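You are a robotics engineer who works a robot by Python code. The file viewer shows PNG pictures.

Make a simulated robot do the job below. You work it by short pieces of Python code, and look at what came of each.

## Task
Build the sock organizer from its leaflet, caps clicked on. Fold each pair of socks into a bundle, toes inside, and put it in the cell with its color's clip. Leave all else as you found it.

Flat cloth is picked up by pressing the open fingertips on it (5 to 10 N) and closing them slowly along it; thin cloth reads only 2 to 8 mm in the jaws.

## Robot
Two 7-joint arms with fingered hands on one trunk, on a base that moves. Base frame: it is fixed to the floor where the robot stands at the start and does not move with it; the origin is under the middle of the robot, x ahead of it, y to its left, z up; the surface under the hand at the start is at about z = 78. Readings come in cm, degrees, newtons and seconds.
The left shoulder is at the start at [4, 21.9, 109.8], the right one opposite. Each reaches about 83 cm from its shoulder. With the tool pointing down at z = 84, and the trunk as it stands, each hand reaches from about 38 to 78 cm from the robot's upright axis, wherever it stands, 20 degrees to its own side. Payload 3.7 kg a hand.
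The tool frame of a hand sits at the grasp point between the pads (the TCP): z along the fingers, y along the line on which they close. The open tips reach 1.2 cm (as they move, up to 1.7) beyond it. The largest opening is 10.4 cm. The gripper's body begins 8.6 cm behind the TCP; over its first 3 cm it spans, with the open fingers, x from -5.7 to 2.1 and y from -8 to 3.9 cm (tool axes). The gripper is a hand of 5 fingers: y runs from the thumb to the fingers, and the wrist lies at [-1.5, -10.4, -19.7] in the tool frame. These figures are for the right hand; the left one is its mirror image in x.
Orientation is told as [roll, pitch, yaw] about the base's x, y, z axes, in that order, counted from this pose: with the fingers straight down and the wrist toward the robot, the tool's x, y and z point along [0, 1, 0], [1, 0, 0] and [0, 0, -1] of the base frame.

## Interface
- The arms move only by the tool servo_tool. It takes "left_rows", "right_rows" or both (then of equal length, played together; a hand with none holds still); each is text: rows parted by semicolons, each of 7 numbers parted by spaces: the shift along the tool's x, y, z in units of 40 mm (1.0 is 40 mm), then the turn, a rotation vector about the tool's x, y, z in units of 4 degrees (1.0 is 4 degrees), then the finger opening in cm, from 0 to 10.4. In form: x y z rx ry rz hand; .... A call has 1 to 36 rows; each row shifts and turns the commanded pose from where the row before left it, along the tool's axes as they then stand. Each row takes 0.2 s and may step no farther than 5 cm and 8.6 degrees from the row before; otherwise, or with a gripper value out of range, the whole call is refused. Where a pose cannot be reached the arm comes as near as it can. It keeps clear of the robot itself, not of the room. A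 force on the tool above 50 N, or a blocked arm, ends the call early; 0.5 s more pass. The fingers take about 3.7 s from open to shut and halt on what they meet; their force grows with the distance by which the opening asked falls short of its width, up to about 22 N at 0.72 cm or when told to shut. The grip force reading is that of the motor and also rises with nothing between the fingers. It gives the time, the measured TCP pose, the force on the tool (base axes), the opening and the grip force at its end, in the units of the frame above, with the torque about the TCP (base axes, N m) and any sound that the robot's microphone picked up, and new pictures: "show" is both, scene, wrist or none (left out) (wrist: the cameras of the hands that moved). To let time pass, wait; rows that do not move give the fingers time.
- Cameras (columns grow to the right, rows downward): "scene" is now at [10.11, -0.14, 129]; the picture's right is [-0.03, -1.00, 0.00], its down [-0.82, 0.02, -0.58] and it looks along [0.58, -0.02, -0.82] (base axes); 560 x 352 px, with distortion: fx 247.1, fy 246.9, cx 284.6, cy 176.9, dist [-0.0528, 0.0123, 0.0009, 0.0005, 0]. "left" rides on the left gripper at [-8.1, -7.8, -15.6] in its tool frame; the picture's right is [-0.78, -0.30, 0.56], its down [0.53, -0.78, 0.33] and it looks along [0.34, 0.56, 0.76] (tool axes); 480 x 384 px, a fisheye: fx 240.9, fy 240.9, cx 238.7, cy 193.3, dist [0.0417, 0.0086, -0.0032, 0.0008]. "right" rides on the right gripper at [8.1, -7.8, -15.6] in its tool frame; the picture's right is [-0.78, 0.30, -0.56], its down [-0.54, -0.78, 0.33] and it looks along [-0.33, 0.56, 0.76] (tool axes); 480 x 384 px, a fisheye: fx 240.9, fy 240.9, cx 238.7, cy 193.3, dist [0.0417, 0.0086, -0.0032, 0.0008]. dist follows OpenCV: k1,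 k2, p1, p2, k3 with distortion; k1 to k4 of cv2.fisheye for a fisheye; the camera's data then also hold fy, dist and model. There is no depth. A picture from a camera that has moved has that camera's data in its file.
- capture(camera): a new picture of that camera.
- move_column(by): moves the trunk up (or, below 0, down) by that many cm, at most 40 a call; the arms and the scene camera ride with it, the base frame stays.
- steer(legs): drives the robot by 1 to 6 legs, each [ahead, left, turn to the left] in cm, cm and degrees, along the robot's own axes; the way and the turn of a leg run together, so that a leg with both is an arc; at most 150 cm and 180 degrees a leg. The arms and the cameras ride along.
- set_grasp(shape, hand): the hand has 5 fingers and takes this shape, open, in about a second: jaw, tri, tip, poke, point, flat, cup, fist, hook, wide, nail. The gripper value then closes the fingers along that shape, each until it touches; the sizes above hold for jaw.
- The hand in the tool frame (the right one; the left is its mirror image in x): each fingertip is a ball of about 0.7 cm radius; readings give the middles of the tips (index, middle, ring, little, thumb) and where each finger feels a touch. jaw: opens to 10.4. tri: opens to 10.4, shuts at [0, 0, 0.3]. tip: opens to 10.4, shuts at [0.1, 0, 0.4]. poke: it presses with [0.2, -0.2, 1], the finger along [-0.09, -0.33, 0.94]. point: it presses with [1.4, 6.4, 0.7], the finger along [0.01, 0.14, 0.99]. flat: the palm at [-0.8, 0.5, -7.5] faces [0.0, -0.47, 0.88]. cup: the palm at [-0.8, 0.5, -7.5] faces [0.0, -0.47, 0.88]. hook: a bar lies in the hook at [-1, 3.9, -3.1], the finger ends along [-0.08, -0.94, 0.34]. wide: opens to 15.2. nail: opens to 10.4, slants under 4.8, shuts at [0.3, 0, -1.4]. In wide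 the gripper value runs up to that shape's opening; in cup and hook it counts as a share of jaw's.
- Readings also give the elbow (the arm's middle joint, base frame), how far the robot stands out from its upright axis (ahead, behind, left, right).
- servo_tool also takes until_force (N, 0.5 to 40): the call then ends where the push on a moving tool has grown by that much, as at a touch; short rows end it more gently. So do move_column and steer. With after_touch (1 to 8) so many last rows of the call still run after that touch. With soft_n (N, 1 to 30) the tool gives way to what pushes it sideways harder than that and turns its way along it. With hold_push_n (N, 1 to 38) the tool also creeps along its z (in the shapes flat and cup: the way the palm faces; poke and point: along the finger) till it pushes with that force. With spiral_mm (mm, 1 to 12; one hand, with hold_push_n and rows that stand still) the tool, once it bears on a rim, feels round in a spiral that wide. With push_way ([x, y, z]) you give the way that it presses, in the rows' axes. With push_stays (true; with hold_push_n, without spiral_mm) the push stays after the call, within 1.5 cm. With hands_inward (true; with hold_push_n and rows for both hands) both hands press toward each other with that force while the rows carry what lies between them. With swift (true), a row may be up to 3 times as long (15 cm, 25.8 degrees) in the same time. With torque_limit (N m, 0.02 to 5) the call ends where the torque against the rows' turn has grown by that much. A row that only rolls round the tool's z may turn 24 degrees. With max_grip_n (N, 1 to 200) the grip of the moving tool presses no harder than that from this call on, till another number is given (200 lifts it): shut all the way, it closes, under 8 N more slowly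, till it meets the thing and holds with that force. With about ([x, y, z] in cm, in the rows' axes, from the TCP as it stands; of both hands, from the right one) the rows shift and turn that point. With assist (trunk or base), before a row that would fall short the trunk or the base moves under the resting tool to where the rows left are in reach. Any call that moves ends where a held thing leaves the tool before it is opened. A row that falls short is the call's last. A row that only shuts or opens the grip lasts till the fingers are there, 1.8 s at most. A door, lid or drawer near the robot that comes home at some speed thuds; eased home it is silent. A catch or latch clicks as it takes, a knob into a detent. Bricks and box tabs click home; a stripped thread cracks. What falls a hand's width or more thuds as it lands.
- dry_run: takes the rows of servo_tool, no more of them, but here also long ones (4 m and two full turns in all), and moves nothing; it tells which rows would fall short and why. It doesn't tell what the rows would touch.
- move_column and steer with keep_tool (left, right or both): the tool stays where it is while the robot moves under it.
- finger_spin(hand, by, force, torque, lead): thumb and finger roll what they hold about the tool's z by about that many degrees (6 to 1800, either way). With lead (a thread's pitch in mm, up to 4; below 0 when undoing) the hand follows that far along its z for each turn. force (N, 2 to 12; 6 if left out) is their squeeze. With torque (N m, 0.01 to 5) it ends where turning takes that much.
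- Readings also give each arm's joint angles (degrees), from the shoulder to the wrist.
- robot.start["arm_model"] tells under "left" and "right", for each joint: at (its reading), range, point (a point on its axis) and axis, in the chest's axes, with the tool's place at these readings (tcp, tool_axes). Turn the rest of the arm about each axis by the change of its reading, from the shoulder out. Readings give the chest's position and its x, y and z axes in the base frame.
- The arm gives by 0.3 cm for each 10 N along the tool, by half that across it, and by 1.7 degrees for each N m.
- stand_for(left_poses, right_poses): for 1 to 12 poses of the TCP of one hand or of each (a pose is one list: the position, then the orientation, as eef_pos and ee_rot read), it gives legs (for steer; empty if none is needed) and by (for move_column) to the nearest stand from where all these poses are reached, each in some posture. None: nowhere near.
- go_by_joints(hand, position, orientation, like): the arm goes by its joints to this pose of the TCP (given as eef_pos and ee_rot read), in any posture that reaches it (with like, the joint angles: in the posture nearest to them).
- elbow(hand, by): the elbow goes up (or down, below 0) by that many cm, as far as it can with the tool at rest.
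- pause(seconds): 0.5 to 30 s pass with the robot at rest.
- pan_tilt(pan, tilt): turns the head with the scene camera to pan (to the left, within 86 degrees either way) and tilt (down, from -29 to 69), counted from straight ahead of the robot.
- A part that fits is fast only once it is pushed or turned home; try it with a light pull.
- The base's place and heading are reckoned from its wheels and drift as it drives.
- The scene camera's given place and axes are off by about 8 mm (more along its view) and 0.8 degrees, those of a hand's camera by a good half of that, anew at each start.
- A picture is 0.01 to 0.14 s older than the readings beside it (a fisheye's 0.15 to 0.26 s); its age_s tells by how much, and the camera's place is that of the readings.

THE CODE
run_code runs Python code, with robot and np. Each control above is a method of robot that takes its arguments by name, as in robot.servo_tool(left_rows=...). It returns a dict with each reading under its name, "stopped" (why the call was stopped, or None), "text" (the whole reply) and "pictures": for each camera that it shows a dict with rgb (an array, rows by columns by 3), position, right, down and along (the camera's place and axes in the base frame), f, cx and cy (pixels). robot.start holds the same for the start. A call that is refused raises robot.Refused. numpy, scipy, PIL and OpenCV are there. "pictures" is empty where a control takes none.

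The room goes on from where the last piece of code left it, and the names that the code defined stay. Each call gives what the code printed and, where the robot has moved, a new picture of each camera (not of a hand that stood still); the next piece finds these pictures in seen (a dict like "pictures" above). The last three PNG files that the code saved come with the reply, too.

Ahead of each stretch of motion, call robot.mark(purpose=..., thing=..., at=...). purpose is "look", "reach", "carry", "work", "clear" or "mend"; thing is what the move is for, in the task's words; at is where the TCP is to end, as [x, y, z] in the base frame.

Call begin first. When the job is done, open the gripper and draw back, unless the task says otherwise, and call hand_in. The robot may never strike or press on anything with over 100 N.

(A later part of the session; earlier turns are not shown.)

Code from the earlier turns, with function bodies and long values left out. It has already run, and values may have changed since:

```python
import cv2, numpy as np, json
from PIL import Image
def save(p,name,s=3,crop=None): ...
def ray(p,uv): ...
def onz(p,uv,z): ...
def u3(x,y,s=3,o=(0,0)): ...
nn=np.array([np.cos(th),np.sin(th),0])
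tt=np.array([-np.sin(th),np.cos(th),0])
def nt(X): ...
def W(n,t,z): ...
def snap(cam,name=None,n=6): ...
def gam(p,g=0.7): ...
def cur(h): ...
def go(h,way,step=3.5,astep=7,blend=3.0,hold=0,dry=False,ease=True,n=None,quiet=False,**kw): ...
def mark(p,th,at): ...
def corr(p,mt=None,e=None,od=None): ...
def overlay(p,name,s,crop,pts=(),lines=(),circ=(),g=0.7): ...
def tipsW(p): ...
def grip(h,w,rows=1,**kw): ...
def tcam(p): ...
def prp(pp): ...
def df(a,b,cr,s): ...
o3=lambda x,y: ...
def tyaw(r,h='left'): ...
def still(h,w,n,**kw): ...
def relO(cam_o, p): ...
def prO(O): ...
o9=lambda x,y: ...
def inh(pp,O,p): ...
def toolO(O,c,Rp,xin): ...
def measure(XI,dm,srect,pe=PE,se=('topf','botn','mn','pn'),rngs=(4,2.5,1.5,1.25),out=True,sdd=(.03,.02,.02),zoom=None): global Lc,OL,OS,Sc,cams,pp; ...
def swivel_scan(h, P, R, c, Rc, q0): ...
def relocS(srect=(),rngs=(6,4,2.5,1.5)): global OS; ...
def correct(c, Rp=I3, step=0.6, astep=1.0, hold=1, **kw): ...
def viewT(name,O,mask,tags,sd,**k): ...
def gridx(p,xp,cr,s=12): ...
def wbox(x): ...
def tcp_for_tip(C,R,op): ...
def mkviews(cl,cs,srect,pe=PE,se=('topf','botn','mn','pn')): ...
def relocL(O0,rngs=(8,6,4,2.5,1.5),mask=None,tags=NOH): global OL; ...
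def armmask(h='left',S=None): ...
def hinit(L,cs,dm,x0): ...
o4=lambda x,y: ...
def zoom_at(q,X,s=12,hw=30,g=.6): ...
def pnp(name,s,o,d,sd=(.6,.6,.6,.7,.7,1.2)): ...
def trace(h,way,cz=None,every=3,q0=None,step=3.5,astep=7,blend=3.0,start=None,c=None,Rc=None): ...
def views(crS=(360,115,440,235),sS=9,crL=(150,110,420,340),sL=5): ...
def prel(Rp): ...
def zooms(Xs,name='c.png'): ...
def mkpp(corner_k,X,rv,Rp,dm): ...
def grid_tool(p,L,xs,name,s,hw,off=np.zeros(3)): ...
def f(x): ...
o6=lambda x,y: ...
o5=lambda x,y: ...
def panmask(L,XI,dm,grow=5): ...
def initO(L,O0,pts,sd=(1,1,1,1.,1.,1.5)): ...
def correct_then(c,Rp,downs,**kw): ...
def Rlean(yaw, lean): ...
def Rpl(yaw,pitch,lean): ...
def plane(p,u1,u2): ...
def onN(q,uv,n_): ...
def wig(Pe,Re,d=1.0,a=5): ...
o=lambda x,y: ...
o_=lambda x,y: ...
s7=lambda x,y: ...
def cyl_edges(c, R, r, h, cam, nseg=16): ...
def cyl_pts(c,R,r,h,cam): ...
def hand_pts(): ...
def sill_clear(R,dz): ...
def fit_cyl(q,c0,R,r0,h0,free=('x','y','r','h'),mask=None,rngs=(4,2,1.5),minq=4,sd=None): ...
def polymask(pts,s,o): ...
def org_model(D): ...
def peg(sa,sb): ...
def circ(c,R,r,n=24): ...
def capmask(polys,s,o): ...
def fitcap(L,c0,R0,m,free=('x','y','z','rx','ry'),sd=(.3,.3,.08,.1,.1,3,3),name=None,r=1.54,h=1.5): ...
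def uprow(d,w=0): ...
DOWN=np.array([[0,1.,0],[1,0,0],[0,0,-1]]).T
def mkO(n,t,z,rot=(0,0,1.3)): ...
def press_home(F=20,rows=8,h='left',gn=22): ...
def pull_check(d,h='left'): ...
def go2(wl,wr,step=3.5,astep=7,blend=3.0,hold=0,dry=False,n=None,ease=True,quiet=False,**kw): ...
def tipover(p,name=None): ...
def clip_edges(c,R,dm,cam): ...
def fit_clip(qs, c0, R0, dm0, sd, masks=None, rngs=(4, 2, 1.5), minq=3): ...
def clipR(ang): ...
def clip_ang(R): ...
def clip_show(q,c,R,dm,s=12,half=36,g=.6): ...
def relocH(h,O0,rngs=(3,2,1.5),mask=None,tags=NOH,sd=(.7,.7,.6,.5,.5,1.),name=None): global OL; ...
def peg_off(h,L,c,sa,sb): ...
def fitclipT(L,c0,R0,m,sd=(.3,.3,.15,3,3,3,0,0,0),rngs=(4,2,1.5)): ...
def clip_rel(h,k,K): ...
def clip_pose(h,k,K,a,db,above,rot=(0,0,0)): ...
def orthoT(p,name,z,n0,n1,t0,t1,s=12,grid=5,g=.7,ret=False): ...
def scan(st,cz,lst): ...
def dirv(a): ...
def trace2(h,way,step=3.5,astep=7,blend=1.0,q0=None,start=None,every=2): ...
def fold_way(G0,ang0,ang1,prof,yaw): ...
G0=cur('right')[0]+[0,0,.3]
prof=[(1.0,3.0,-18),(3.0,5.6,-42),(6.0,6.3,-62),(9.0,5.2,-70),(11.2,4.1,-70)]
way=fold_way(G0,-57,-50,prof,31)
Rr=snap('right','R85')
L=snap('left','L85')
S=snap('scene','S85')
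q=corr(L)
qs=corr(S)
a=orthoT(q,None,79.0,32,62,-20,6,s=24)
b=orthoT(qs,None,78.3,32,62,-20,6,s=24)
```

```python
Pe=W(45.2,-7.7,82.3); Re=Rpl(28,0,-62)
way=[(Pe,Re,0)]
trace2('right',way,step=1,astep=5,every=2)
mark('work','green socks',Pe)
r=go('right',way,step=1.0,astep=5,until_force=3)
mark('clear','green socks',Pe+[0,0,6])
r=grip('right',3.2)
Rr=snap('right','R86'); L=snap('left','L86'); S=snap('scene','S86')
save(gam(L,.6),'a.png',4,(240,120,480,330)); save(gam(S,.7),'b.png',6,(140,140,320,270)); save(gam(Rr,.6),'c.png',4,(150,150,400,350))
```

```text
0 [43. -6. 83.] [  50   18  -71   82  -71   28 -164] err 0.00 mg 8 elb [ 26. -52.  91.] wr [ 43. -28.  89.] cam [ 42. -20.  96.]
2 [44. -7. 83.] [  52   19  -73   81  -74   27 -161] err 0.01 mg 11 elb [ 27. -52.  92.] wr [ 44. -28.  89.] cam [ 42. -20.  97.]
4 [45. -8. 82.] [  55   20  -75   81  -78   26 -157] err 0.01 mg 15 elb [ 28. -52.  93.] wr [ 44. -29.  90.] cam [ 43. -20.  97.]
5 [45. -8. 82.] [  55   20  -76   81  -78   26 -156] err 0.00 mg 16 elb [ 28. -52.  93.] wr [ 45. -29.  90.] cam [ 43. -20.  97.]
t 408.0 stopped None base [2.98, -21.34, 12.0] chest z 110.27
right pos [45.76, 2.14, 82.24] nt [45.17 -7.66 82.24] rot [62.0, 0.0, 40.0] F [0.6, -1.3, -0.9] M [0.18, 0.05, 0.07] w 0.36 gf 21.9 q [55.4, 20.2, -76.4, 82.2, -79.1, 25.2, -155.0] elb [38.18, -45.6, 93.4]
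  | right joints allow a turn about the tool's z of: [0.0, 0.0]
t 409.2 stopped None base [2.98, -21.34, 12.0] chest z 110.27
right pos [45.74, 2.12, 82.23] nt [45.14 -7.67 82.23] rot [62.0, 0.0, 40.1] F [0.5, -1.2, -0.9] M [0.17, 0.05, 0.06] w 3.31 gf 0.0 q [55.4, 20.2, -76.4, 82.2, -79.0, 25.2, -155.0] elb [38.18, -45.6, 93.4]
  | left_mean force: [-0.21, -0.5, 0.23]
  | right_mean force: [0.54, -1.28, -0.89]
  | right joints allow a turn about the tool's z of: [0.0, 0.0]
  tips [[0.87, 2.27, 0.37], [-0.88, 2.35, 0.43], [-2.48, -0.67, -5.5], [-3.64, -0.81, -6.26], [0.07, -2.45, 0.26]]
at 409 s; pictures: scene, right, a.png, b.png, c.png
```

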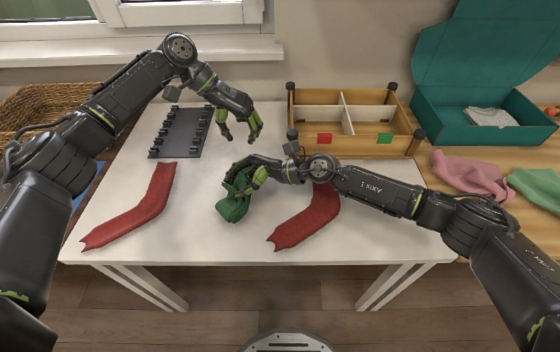

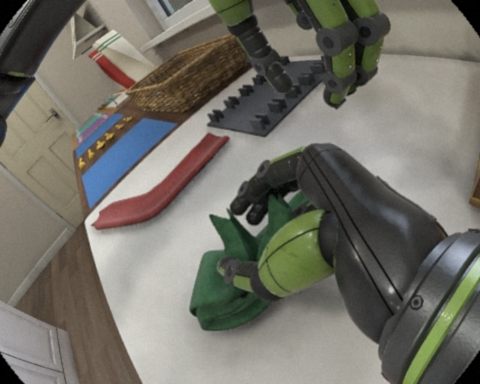

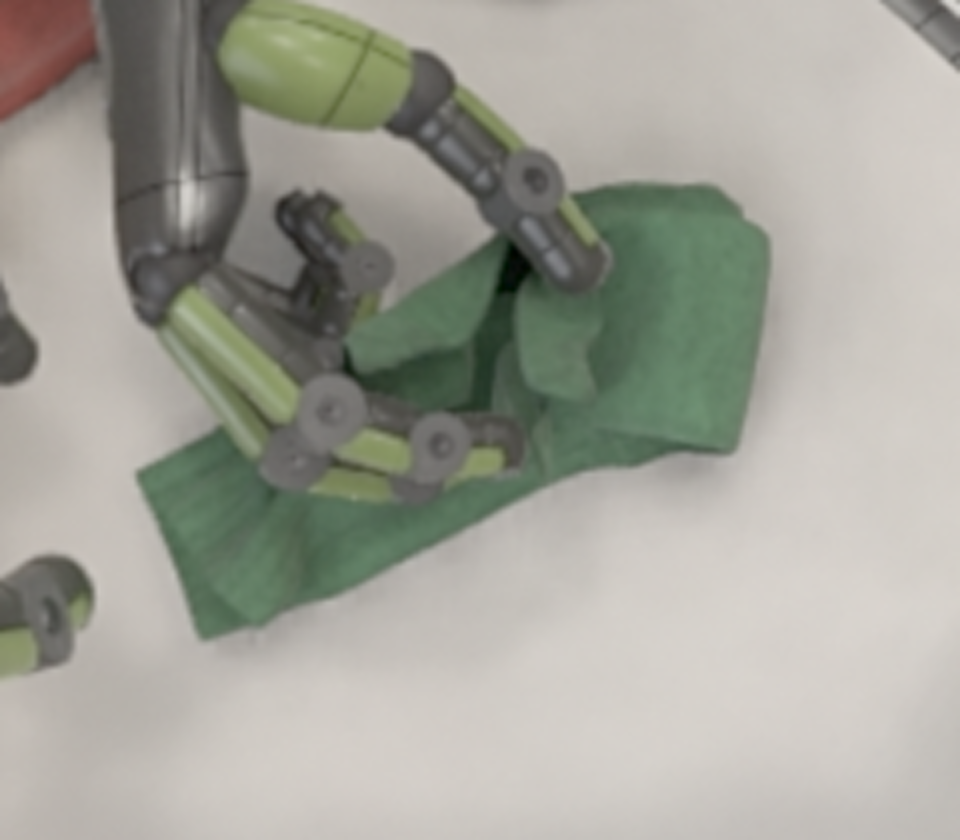

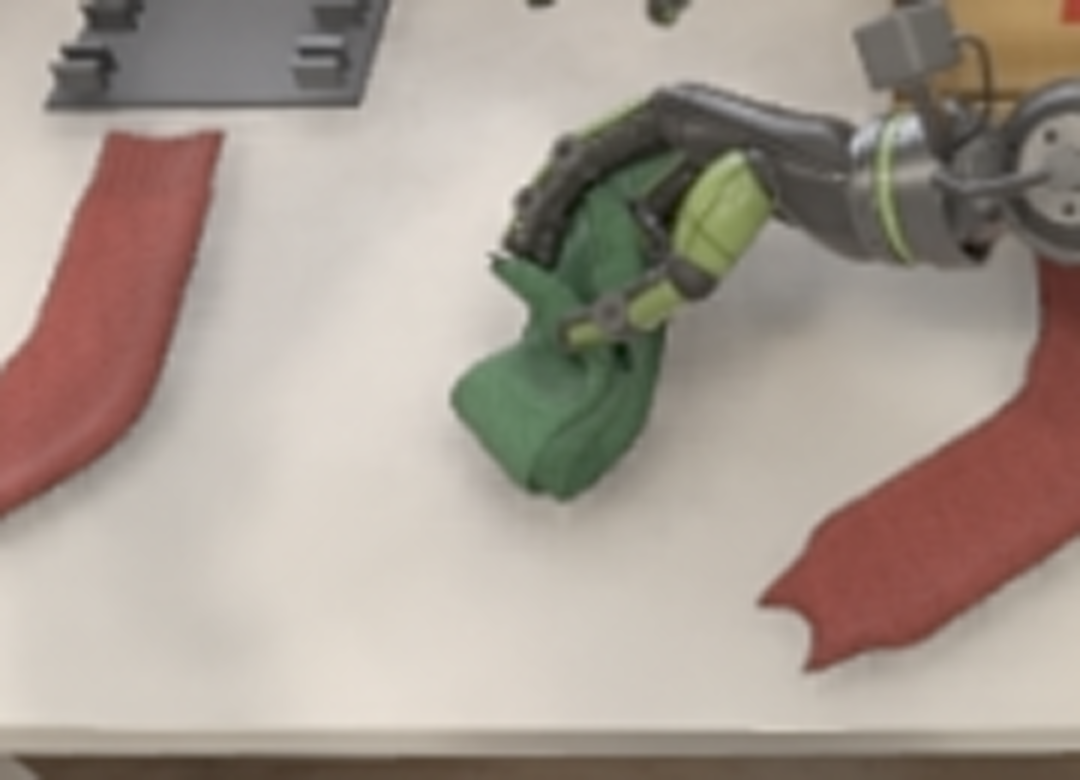

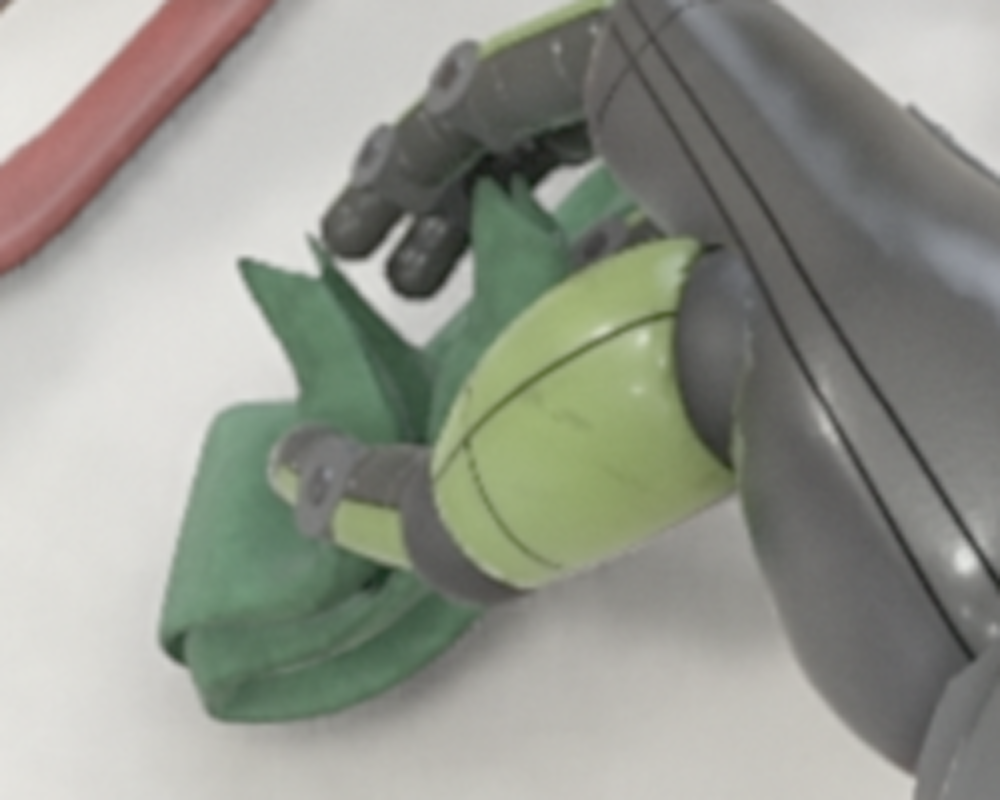

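```python
P,R=cur('right')
way=[(P-R[:,2]*5,R,3.6),(W(46,-20,90),Rpl(30,0,-30),5),(W(44,-27,93),Rpl(30,0,0),6)]
trace2('right',way,step=2.5,astep=7,every=3)
mark('clear','green socks',way[-1][0])
r=go('right',way,step=2.5,astep=7,blend=2,hold=1)
Rr=snap('right','R87'); L=snap('left','L87'); S=snap('scene','S87')
save(gam(L,.6),'a.png',4,(240,120,480,330)); save(gam(S,.7),'b.png',8,(180,140,300,250)); save(gam(Rr,.6),'c.png',2)
```

```text
0 [46. -8. 83.] [  55   21  -75   82  -78   27 -157] err 0.01 mg 15 elb [ 28. -53.  93.] wr [ 45. -29.  91.] cam [ 43. -21.  97.]
3 [ 47. -14.  86.] [  63   28  -76   88  -82   32 -151] err 0.05 mg 21 elb [ 28. -57.  97.] wr [ 46. -33.  96.] cam [ 44. -24. 102.]
6 [ 46. -19.  89.] [  76   35  -82  101  -99   44 -135] err 0.02 mg 37 elb [ 29. -60. 104.] wr [ 43. -35. 105.] cam [ 40. -25. 107.]
9 [ 45. -24.  92.] [  86   38  -85  112 -111   59 -128] err 0.01 mg 32 elb [ 28. -62. 109.] wr [ 39. -34. 110.] cam [ 36. -24. 109.]
12 [ 44. -27.  93.] [  92   39  -87  118 -116   69 -126] err 0.00 mg 26 elb [ 28. -62. 111.] wr [ 36. -33. 113.] cam [ 33. -24. 109.]
t 412.7 stopped None base [2.98, -21.34, 12.0] chest z 110.25
right pos [48.81, -16.99, 93.09] nt [ 44.07 -27.    93.09] rot [-0.1, 0.1, 42.4] F [0.3, 0.3, 0.0] M [-0.05, 0.04, 0.02] w 5.83 gf 0.1 q [95.3, 38.8, -90.7, 118.3, -114.9, 67.2, -124.9] elb [40.69, -54.5, 112.71]
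  | right joints allow a turn about the tool's z of: [330.0, -30.0]
at 413 s; pictures: scene, right, a.png, b.png, c.png
```

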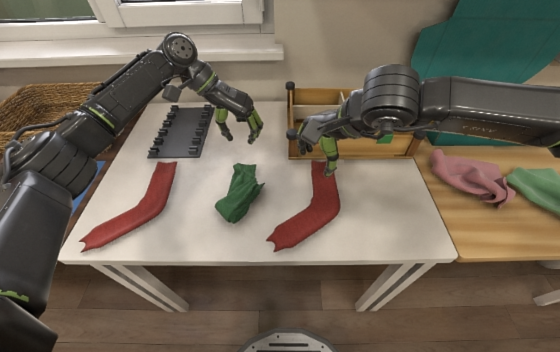

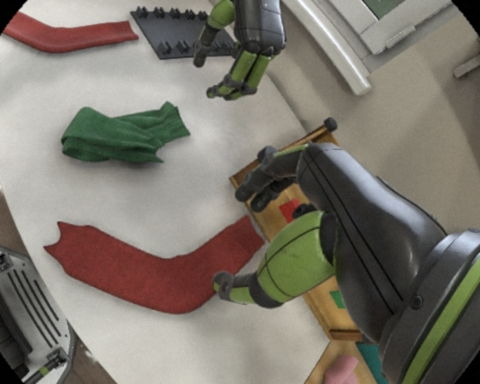

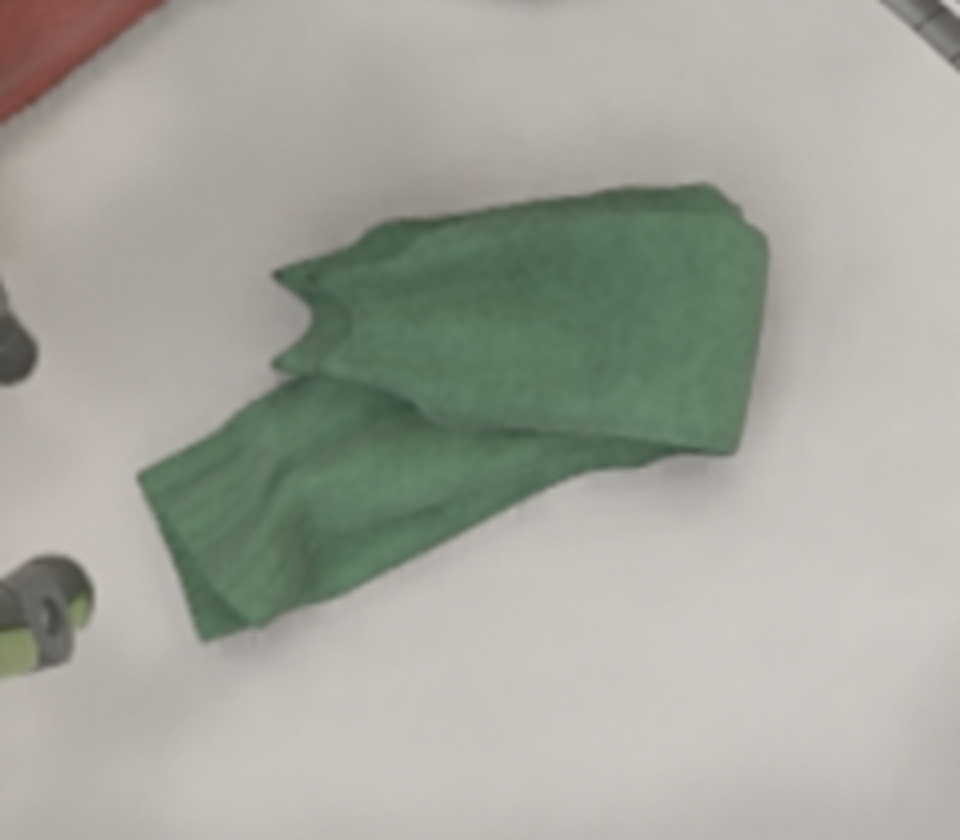

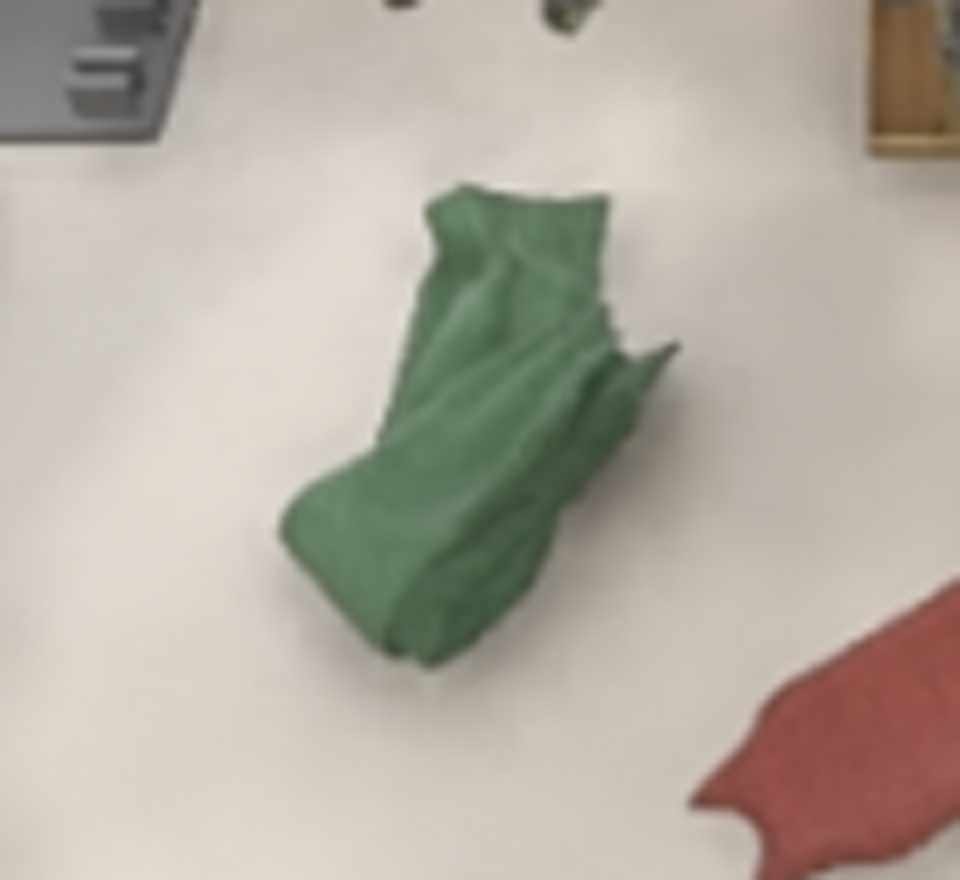

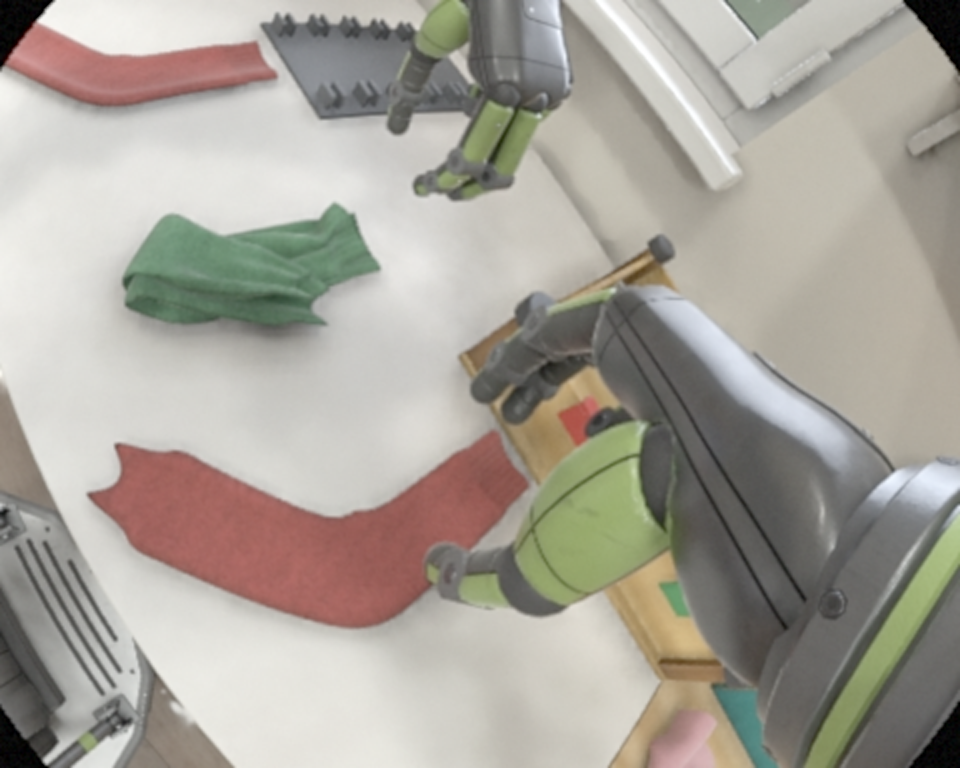

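```python
q=corr(L); qs=corr(S); qr=corr(Rr)
def tri2(obs):
    A=np.zeros((3,3)); b=np.zeros(3)
    for q_,uv in obs:
        d=ray(q_,np.array(uv,float)); d=d/np.linalg.norm(d); M=np.eye(3)-np.outer(d,d); A+=M; b+=M@q_['position']
    return np.linalg.solve(A,b)
print('tip R',nt(tri2([(q,u3(274,273,4,(240,120))),(qs,u3(680,343,8,(180,140))),(qr,u3(327,324,2,(0,0)))])))
print('cuff R',nt(tri2([(q,u3(138,474,4,(240,120))),(qs,u3(608,198,8,(180,140))),(qr,u3(380,268,2,(0,0)))])))
print('fold L',nt(tri2([(q,u3(735,453,4,(240,120))),(qs,u3(281,525,8,(180,140))),(qr,u3(172,215,2,(0,0)))])))
a=orthoT(q,None,79.2,34,60,-20,0,s=28); b=orthoT(qs,None,78.5,34,60,-20,0,s=28)
Image.fromarray(np.hstack([a,b])).save('a.png'); save(gam(Rr,.6),'c.png',8,(50,90,200,180))
```

```text
tip R [ 49.6  -15.34  79.22]
cuff R [ 56.42 -12.46  78.97]
fold L [42.39 -3.49 79.34]
at 413 s; pictures: a.png, c.png
```

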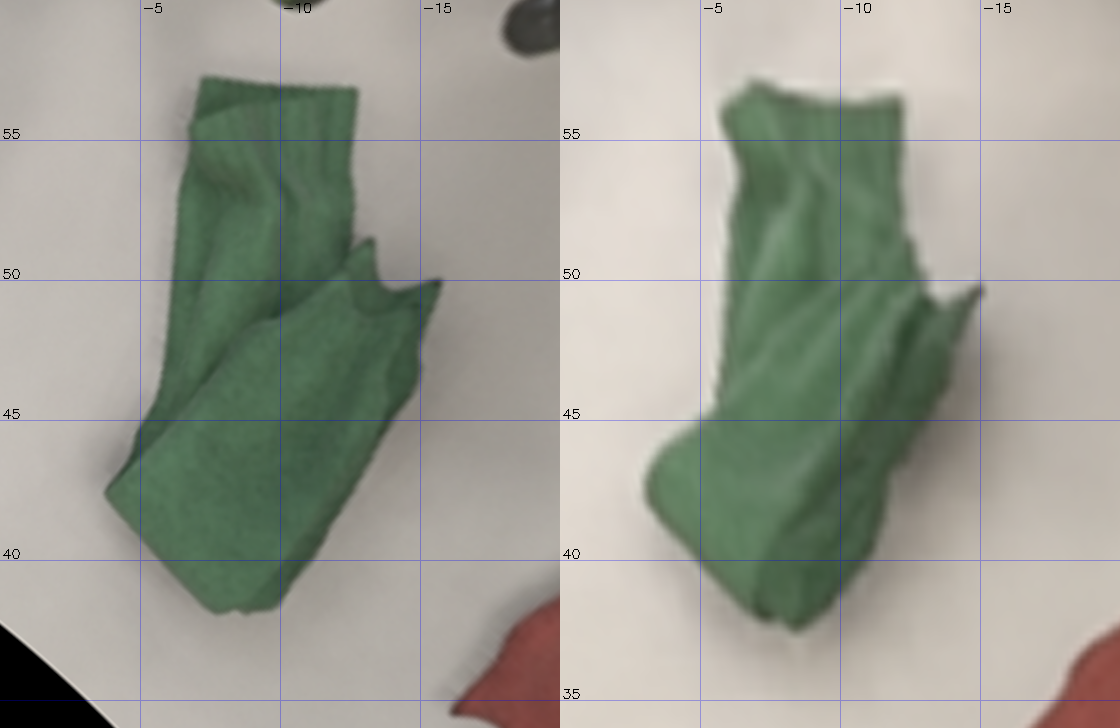

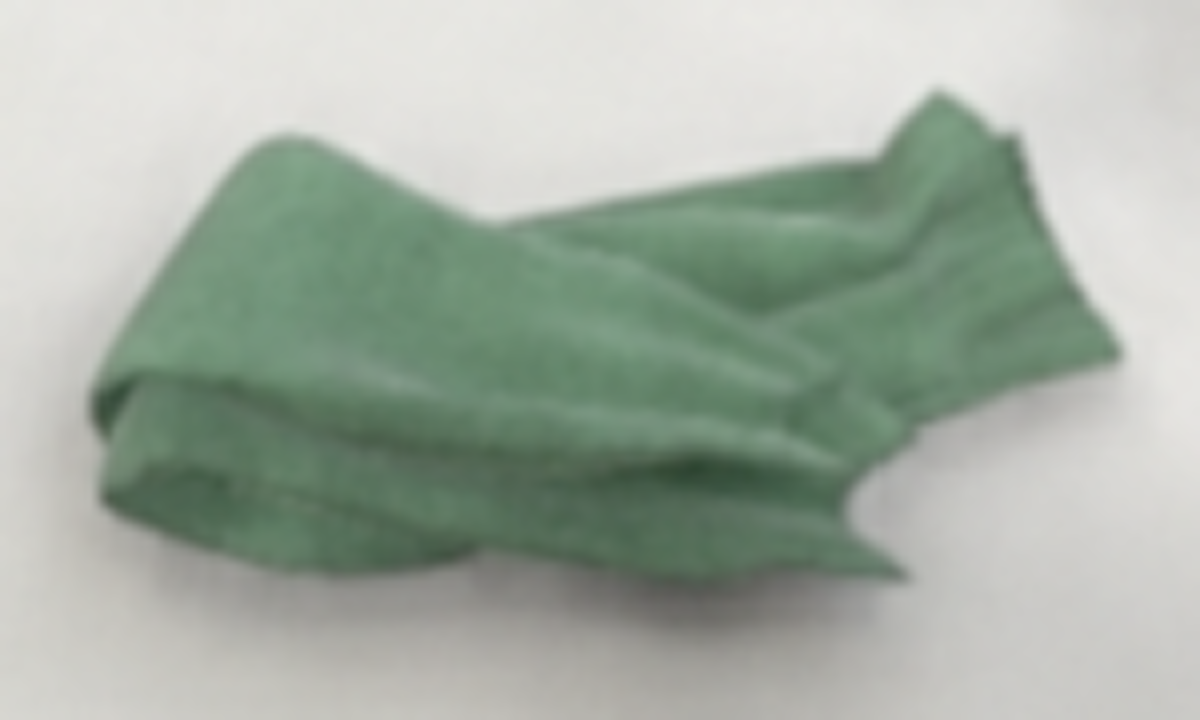

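```python
Rp=Rpl(-115,0,0); Pp=W(48.6,-11.0,79.6)
way=[(W(49.2,-10.9,85),Rp,10.4),(Pp+[0,0,1.2],Rp,10.4)]
trace2('left',way,step=1.5,every=3)
mark('mend','green socks',Pp)
r=go('left',way,step=1.0,astep=4,blend=1,hold=2)
L=snap('left','L88'); print([nt(x) for x in tipsW(L)])
overlay(corr(L),'a.png',4,(140,130,400,360),lines=sum([circ(np.r_[x[:2],78.6],DOWN,.75) for x in tipsW(L)[[0,1,4]]],[]),g=.55);
```

```text
0 [ 55. -10.  90.] [ 77  27 -65  60 103 -84 -64] err 0.00 mg 31 elb [ 31.  13. 105.] wr [ 57.   0. 109.] cam [ 48.  -2. 105.]
3 [ 52. -10.  87.] [ 74  28 -65  64 105 -87 -71] err 0.00 mg 28 elb [ 31.  13. 103.] wr [ 56.  -1. 107.] cam [ 46.  -1. 103.]
6 [ 49. -11.  85.] [ 71  28 -67  68 105 -89 -77] err 0.00 mg 26 elb [ 30.  14. 102.] wr [ 55.  -2. 104.] cam [ 45.  -0. 100.]
9 [ 49. -11.  81.] [ 68  28 -68  68 104 -86 -79] err 0.00 mg 29 elb [ 30.  14. 100.] wr [ 54.  -2. 101.] cam [45. -0. 97.]
10 [ 49. -11.  81.] [ 67  28 -68  68 104 -85 -80] err 0.00 mg 30 elb [ 30.  14. 100.] wr [ 54.  -2. 100.] cam [45. -1. 96.]
t 416.8 stopped None base [2.98, -21.34, 12.0] chest z 110.37
left pos [49.79, -0.37, 80.84] nt [ 48.57 -10.97  80.84] rot [0.0, -0.1, -102.4] F [-0.2, -0.4, -0.1] M [0.08, -0.03, -0.01] w 9.79 gf 0.0 q [67.2, 28.7, -67.4, 69.3, 103.7, -85.2, -79.0] elb [25.8, 19.69, 99.99]
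  | left_mean force: [-0.55, -0.46, 0.06]
  | right_mean force: [0.15, 0.24, 0.21]
  | left joints allow a turn about the tool's z of: [100.0, -180.0]
[array([ 45.33, -15.76,  80.62]), array([ 46.89, -16.74,  80.49]), array([ 51.18, -11.39,  86.39]), array([ 52.22, -11.68,  86.98]), array([51.05, -5.56, 80.54])]
at 417 s; pictures: scene, left, a.png
```

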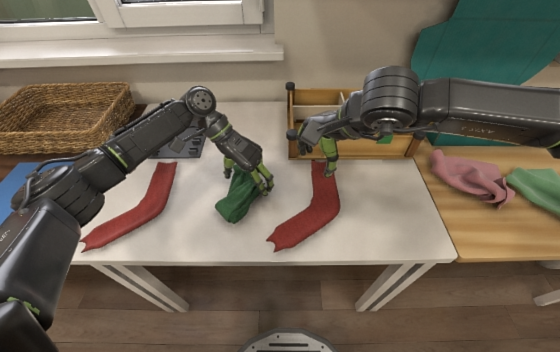

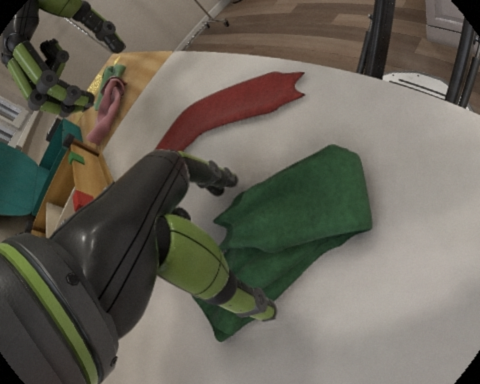

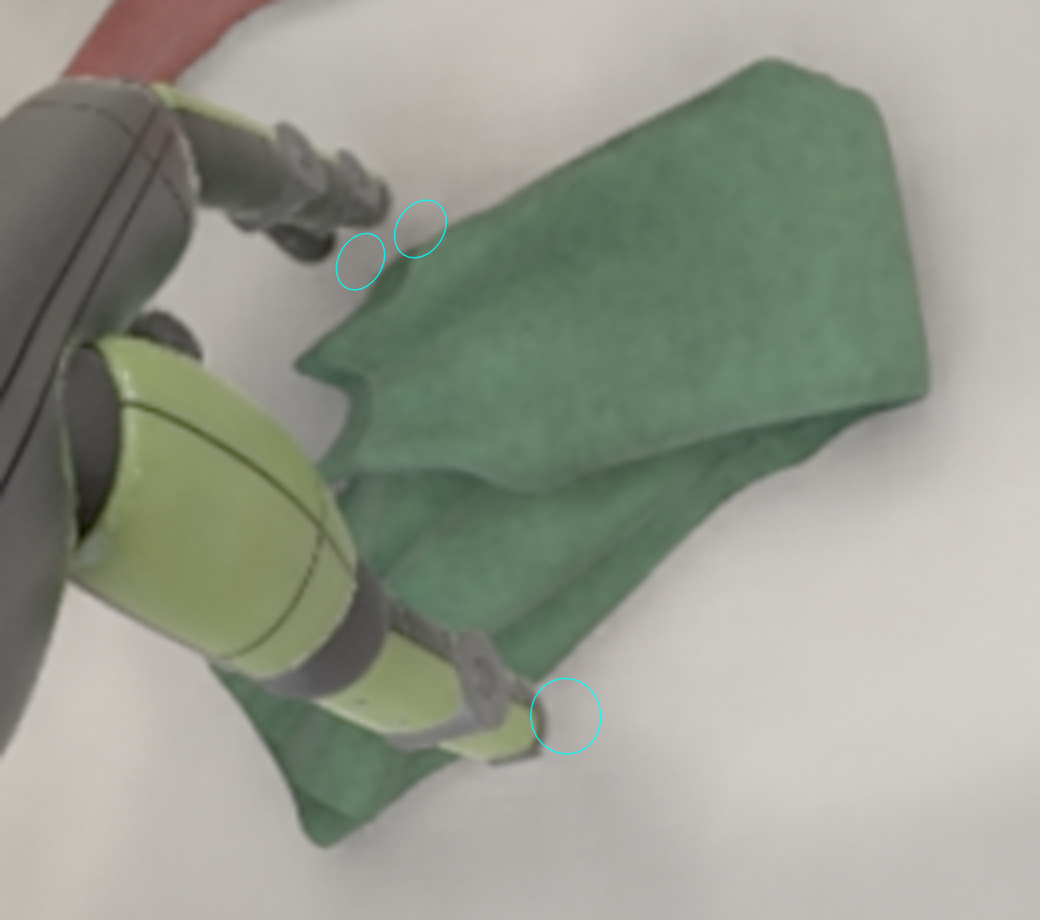

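```python
P,R=cur('left')
P1=P-.15*tt; 
r=go('left',[(np.r_[P1[:2],79.1],R,10.4)],step=.5,until_force=2,ease=False)
P,R=cur('left'); P=P+[0,0,.12]
P2=P+1.5*nn+1.7*tt
r=go('left',[(P+[0,0,0]+.1*nn,R,10.2),(P2,R,6.5)],n=9,ease=False,blend=.01,hold=2)
L=snap('left','L89'); Rr=snap('right','R89'); S=snap('scene','S89'); print([nt(x) for x in tipsW(L)])
save(gam(L,.55),'a.png',4,(140,130,400,360)); save(gam(Rr,.6),'c.png',7,(50,60,210,180))
```

```text
t 420.8 stopped stopped in row 4 (left hand): the force on the tool changed by as much as was asked; the commanded pose now lies on the row's line, as far along as the tool got base [2.98, -21.34, 12.0] chest z 110.37
left pos [49.82, -0.5, 79.45] nt [ 48.57 -11.1   79.45] rot [0.0, -0.2, -102.4] F [-0.1, 0.2, 1.1] M [0.01, -0.02, 0.02] w 9.79 gf 0.0 q [65.9, 28.0, -67.4, 68.1, 103.0, -84.4, -80.3] elb [25.71, 19.41, 99.31]
  | left_touch: [-, [1.26, 6.23, 1.13], -, -, -]
  | left joints allow a turn about the tool's z of: [100.0, -180.0]
  | stopped in row 4 (left hand): the force on the tool changed by as much as was asked; the commanded pose now lies on the row's line, as far along as the tool got
t 423.4 stopped None base [2.98, -21.34, 12.0] chest z 110.37
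left pos [50.93, 1.52, 79.53] nt [50.08 -9.36 79.53] rot [0.0, -0.1, -102.4] F [-0.1, -0.2, -0.2] M [0.02, 0.01, 0.0] w 6.52 gf 0.0 q [66.9, 27.4, -66.8, 62.8, 103.3, -86.6, -84.3] elb [26.1, 19.19, 99.81]
  | left_mean force: [-0.13, -0.26, -0.02]
  | right_mean force: [0.14, 0.27, 0.16]
  | left joints allow a turn about the tool's z of: [90.0, -240.0]
[array([ 47.79, -12.65,  79.1 ]), array([ 49.23, -13.28,  79.18]), array([52.62, -9.76, 85.03]), array([ 53.73, -10.07,  85.67]), array([51.78, -5.83, 79.21])]
at 423 s; pictures: scene, left, a.png, c.png
```

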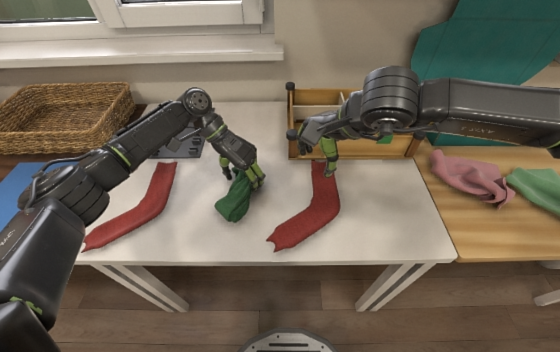

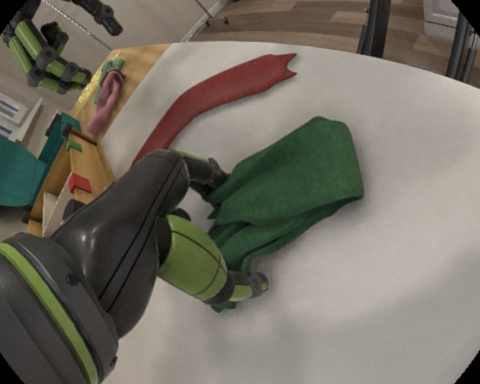

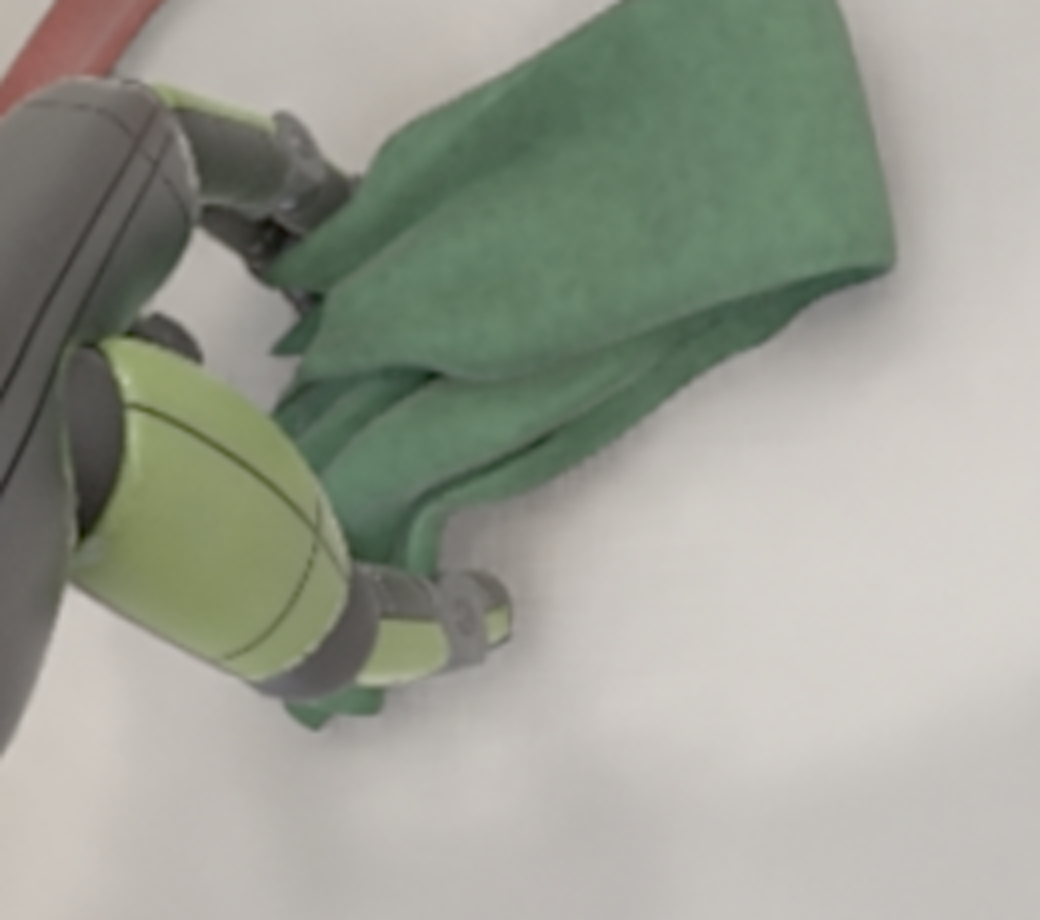

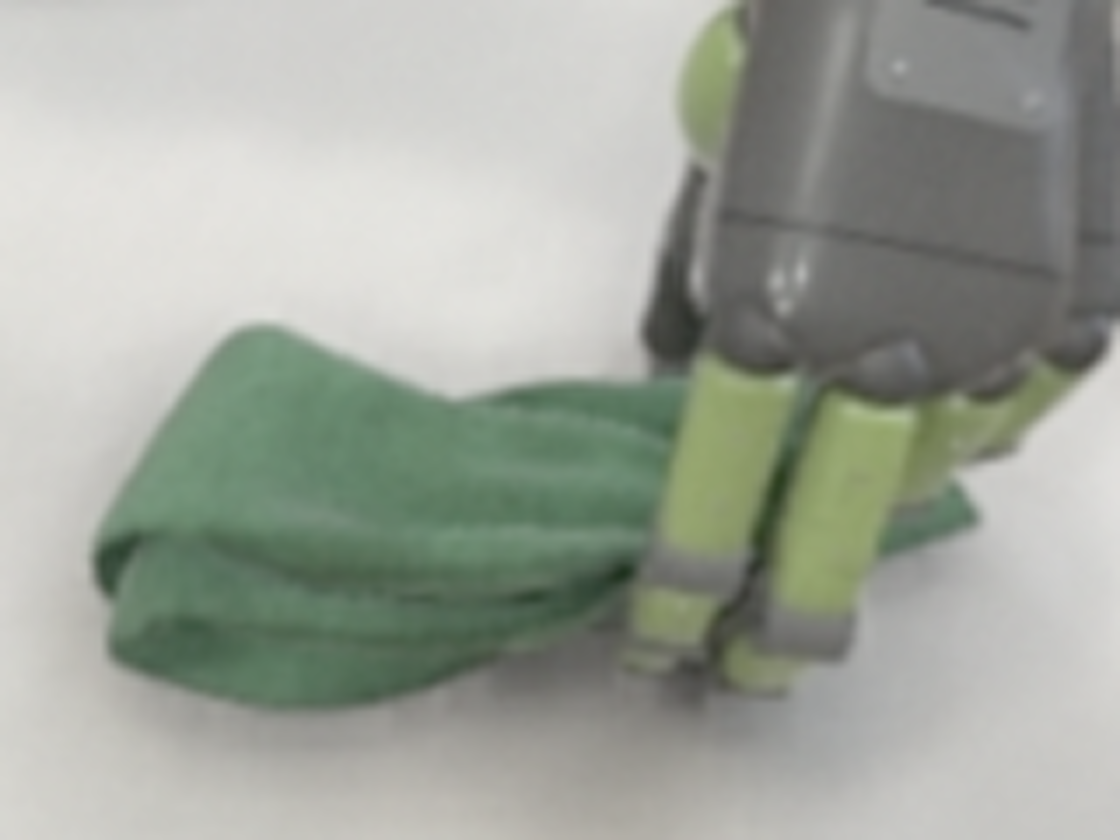

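```python
qt=tcam(L); print(L['tips'])
for nm,uv in (('shoulder',(270,275)),('lowtipR',(272,352)),('toptipR',(325,295)),('toptipL',(300,385)),('topshL',(470,378)),('edge',(385,145))):
    d=ray(qt,u3(*uv,4,(140,130))); o=qt['position']
    print(nm,[ (o+d*(z-o[2])/d[2]).round(1).tolist() for z in (0,-1,-2,-3)])
save(gam(S,.6),'b.png',12,(205,150,285,230)); save(gam(L,.5),'a.png',9,(185,160,285,260))
```

```text
[[-0.71  3.94  0.44]
 [ 0.86  3.91  0.36]
 [ 2.47 -0.69 -5.5 ]
 [ 3.61 -0.87 -6.14]
 [ 0.06 -3.92  0.31]]
shoulder [[2.2, 5.4, 0.0], [1.5, 4.6, -1.0], [0.8, 3.7, -2.0], [0.2, 2.9, -3.0]]
lowtipR [[2.7, 3.5, 0.0], [2.0, 2.8, -1.0], [1.3, 2.1, -2.0], [0.6, 1.4, -3.0]]
toptipR [[0.9, 4.0, 0.0], [0.3, 3.3, -1.0], [-0.3, 2.5, -2.0], [-0.8, 1.8, -3.0]]
toptipL [[2.2, 2.4, 0.0], [1.5, 1.7, -1.0], [0.9, 1.1, -2.0], [0.2, 0.5, -3.0]]
topshL [[-1.6, 0.4, 0.0], [-2.0, -0.1, -1.0], [-2.4, -0.6, -2.0], [-2.8, -1.1, -3.0]]
edge [[-1.8, 6.5, 0.0], [-2.2, 5.6, -1.0], [-2.6, 4.7, -2.0], [-3.0, 3.8, -3.0]]
at 423 s; pictures: b.png, a.png
```

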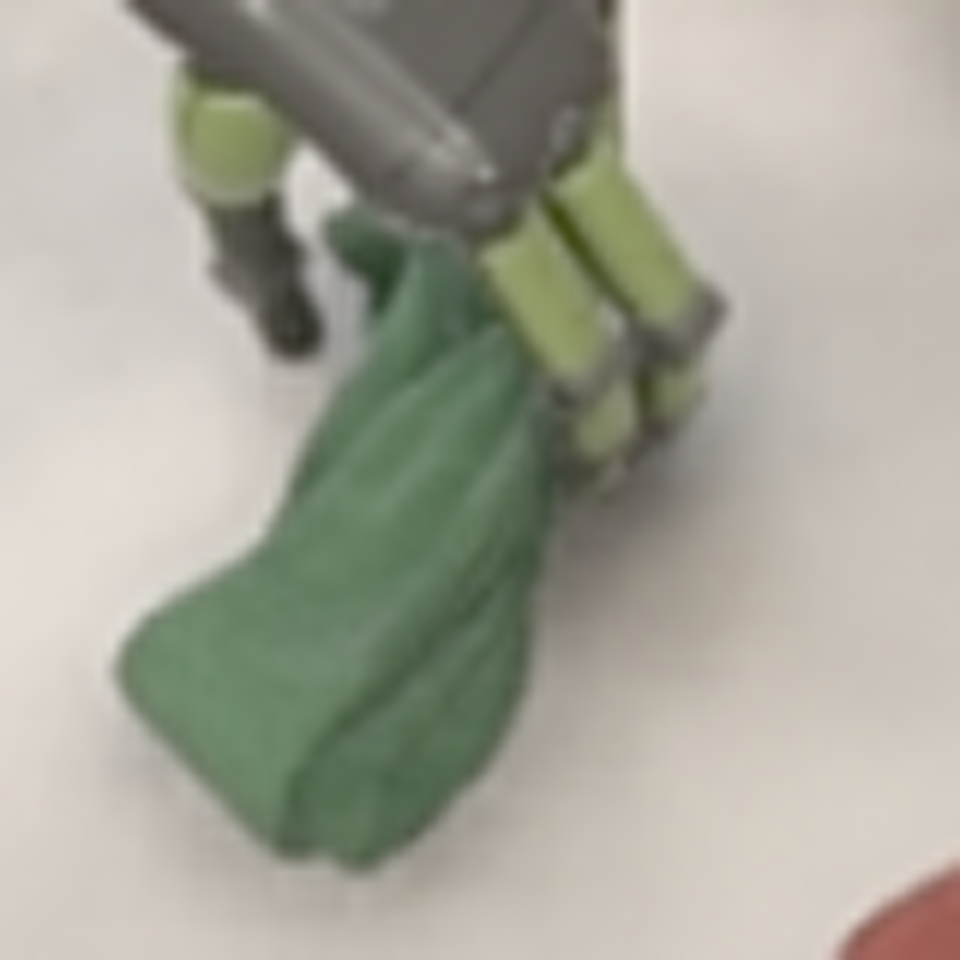

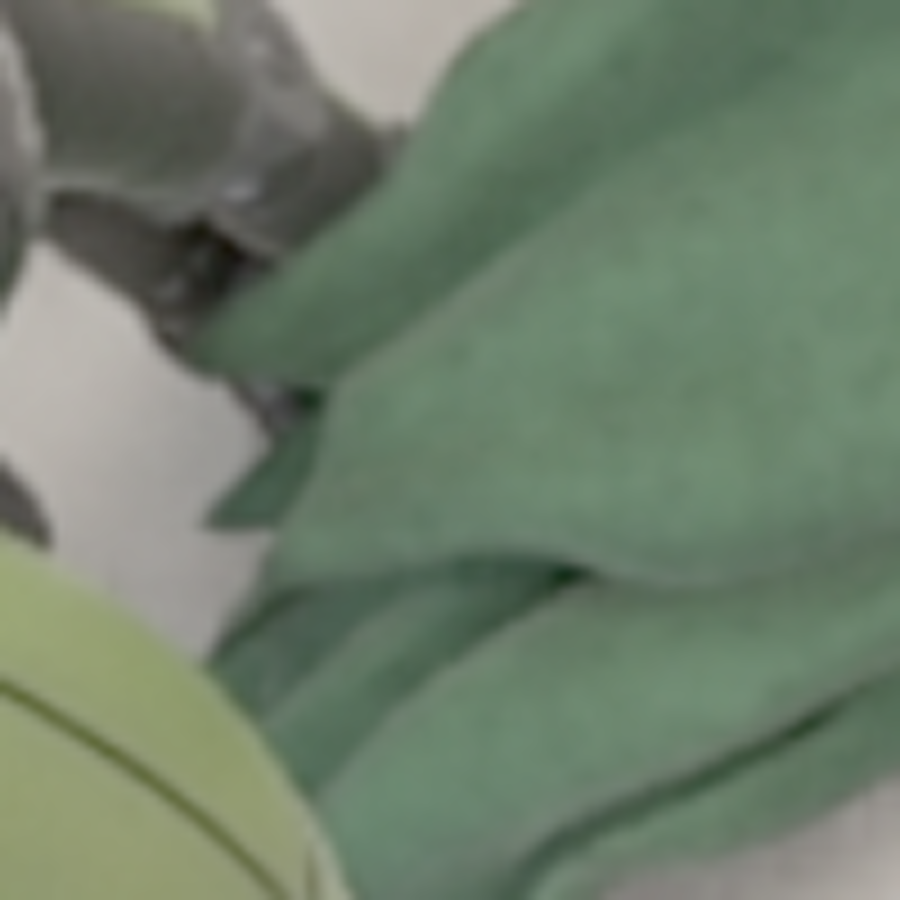

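```python
P,R=cur('left')
Pa=P+R@np.array([-.7,.1,-1.6]); Pb=P+R@np.array([-.9,1.5,-1.6])
mark('mend','green socks',Pb)
r=go('left',[(Pa,R,6.5),(Pb,R,4.0)],step=.35,blend=.1,hold=1)
L=snap('left','L90'); S=snap('scene','S90'); Rr=snap('right','R90'); print([nt(x) for x in tipsW(L)])
save(gam(S,.6),'b.png',12,(205,150,285,230)); save(gam(L,.5),'a.png',6,(175,140,345,310)); save(gam(Rr,.6),'c.png',7,(50,60,210,180))
```

```text
t 427.0 stopped None base [2.98, -21.34, 12.0] chest z 110.37
left pos [49.77, 0.18, 81.16] nt [ 48.67 -10.43  81.16] rot [0.0, -0.1, -102.4] F [-0.2, -0.3, -0.1] M [0.06, -0.03, 0.01] w 3.92 gf 0.0 q [66.9, 29.0, -66.1, 69.2, 103.2, -86.4, -79.2] elb [25.58, 19.89, 99.9]
  | left joints allow a turn about the tool's z of: [100.0, -190.0]
[array([ 46.69, -12.56,  80.79]), array([ 48.36, -13.25,  80.79]), array([ 51.3 , -10.73,  86.73]), array([ 52.31, -11.14,  87.3 ]), array([49.94, -7.93, 80.85])]
at 427 s; pictures: scene, left, b.png, a.png, c.png
```

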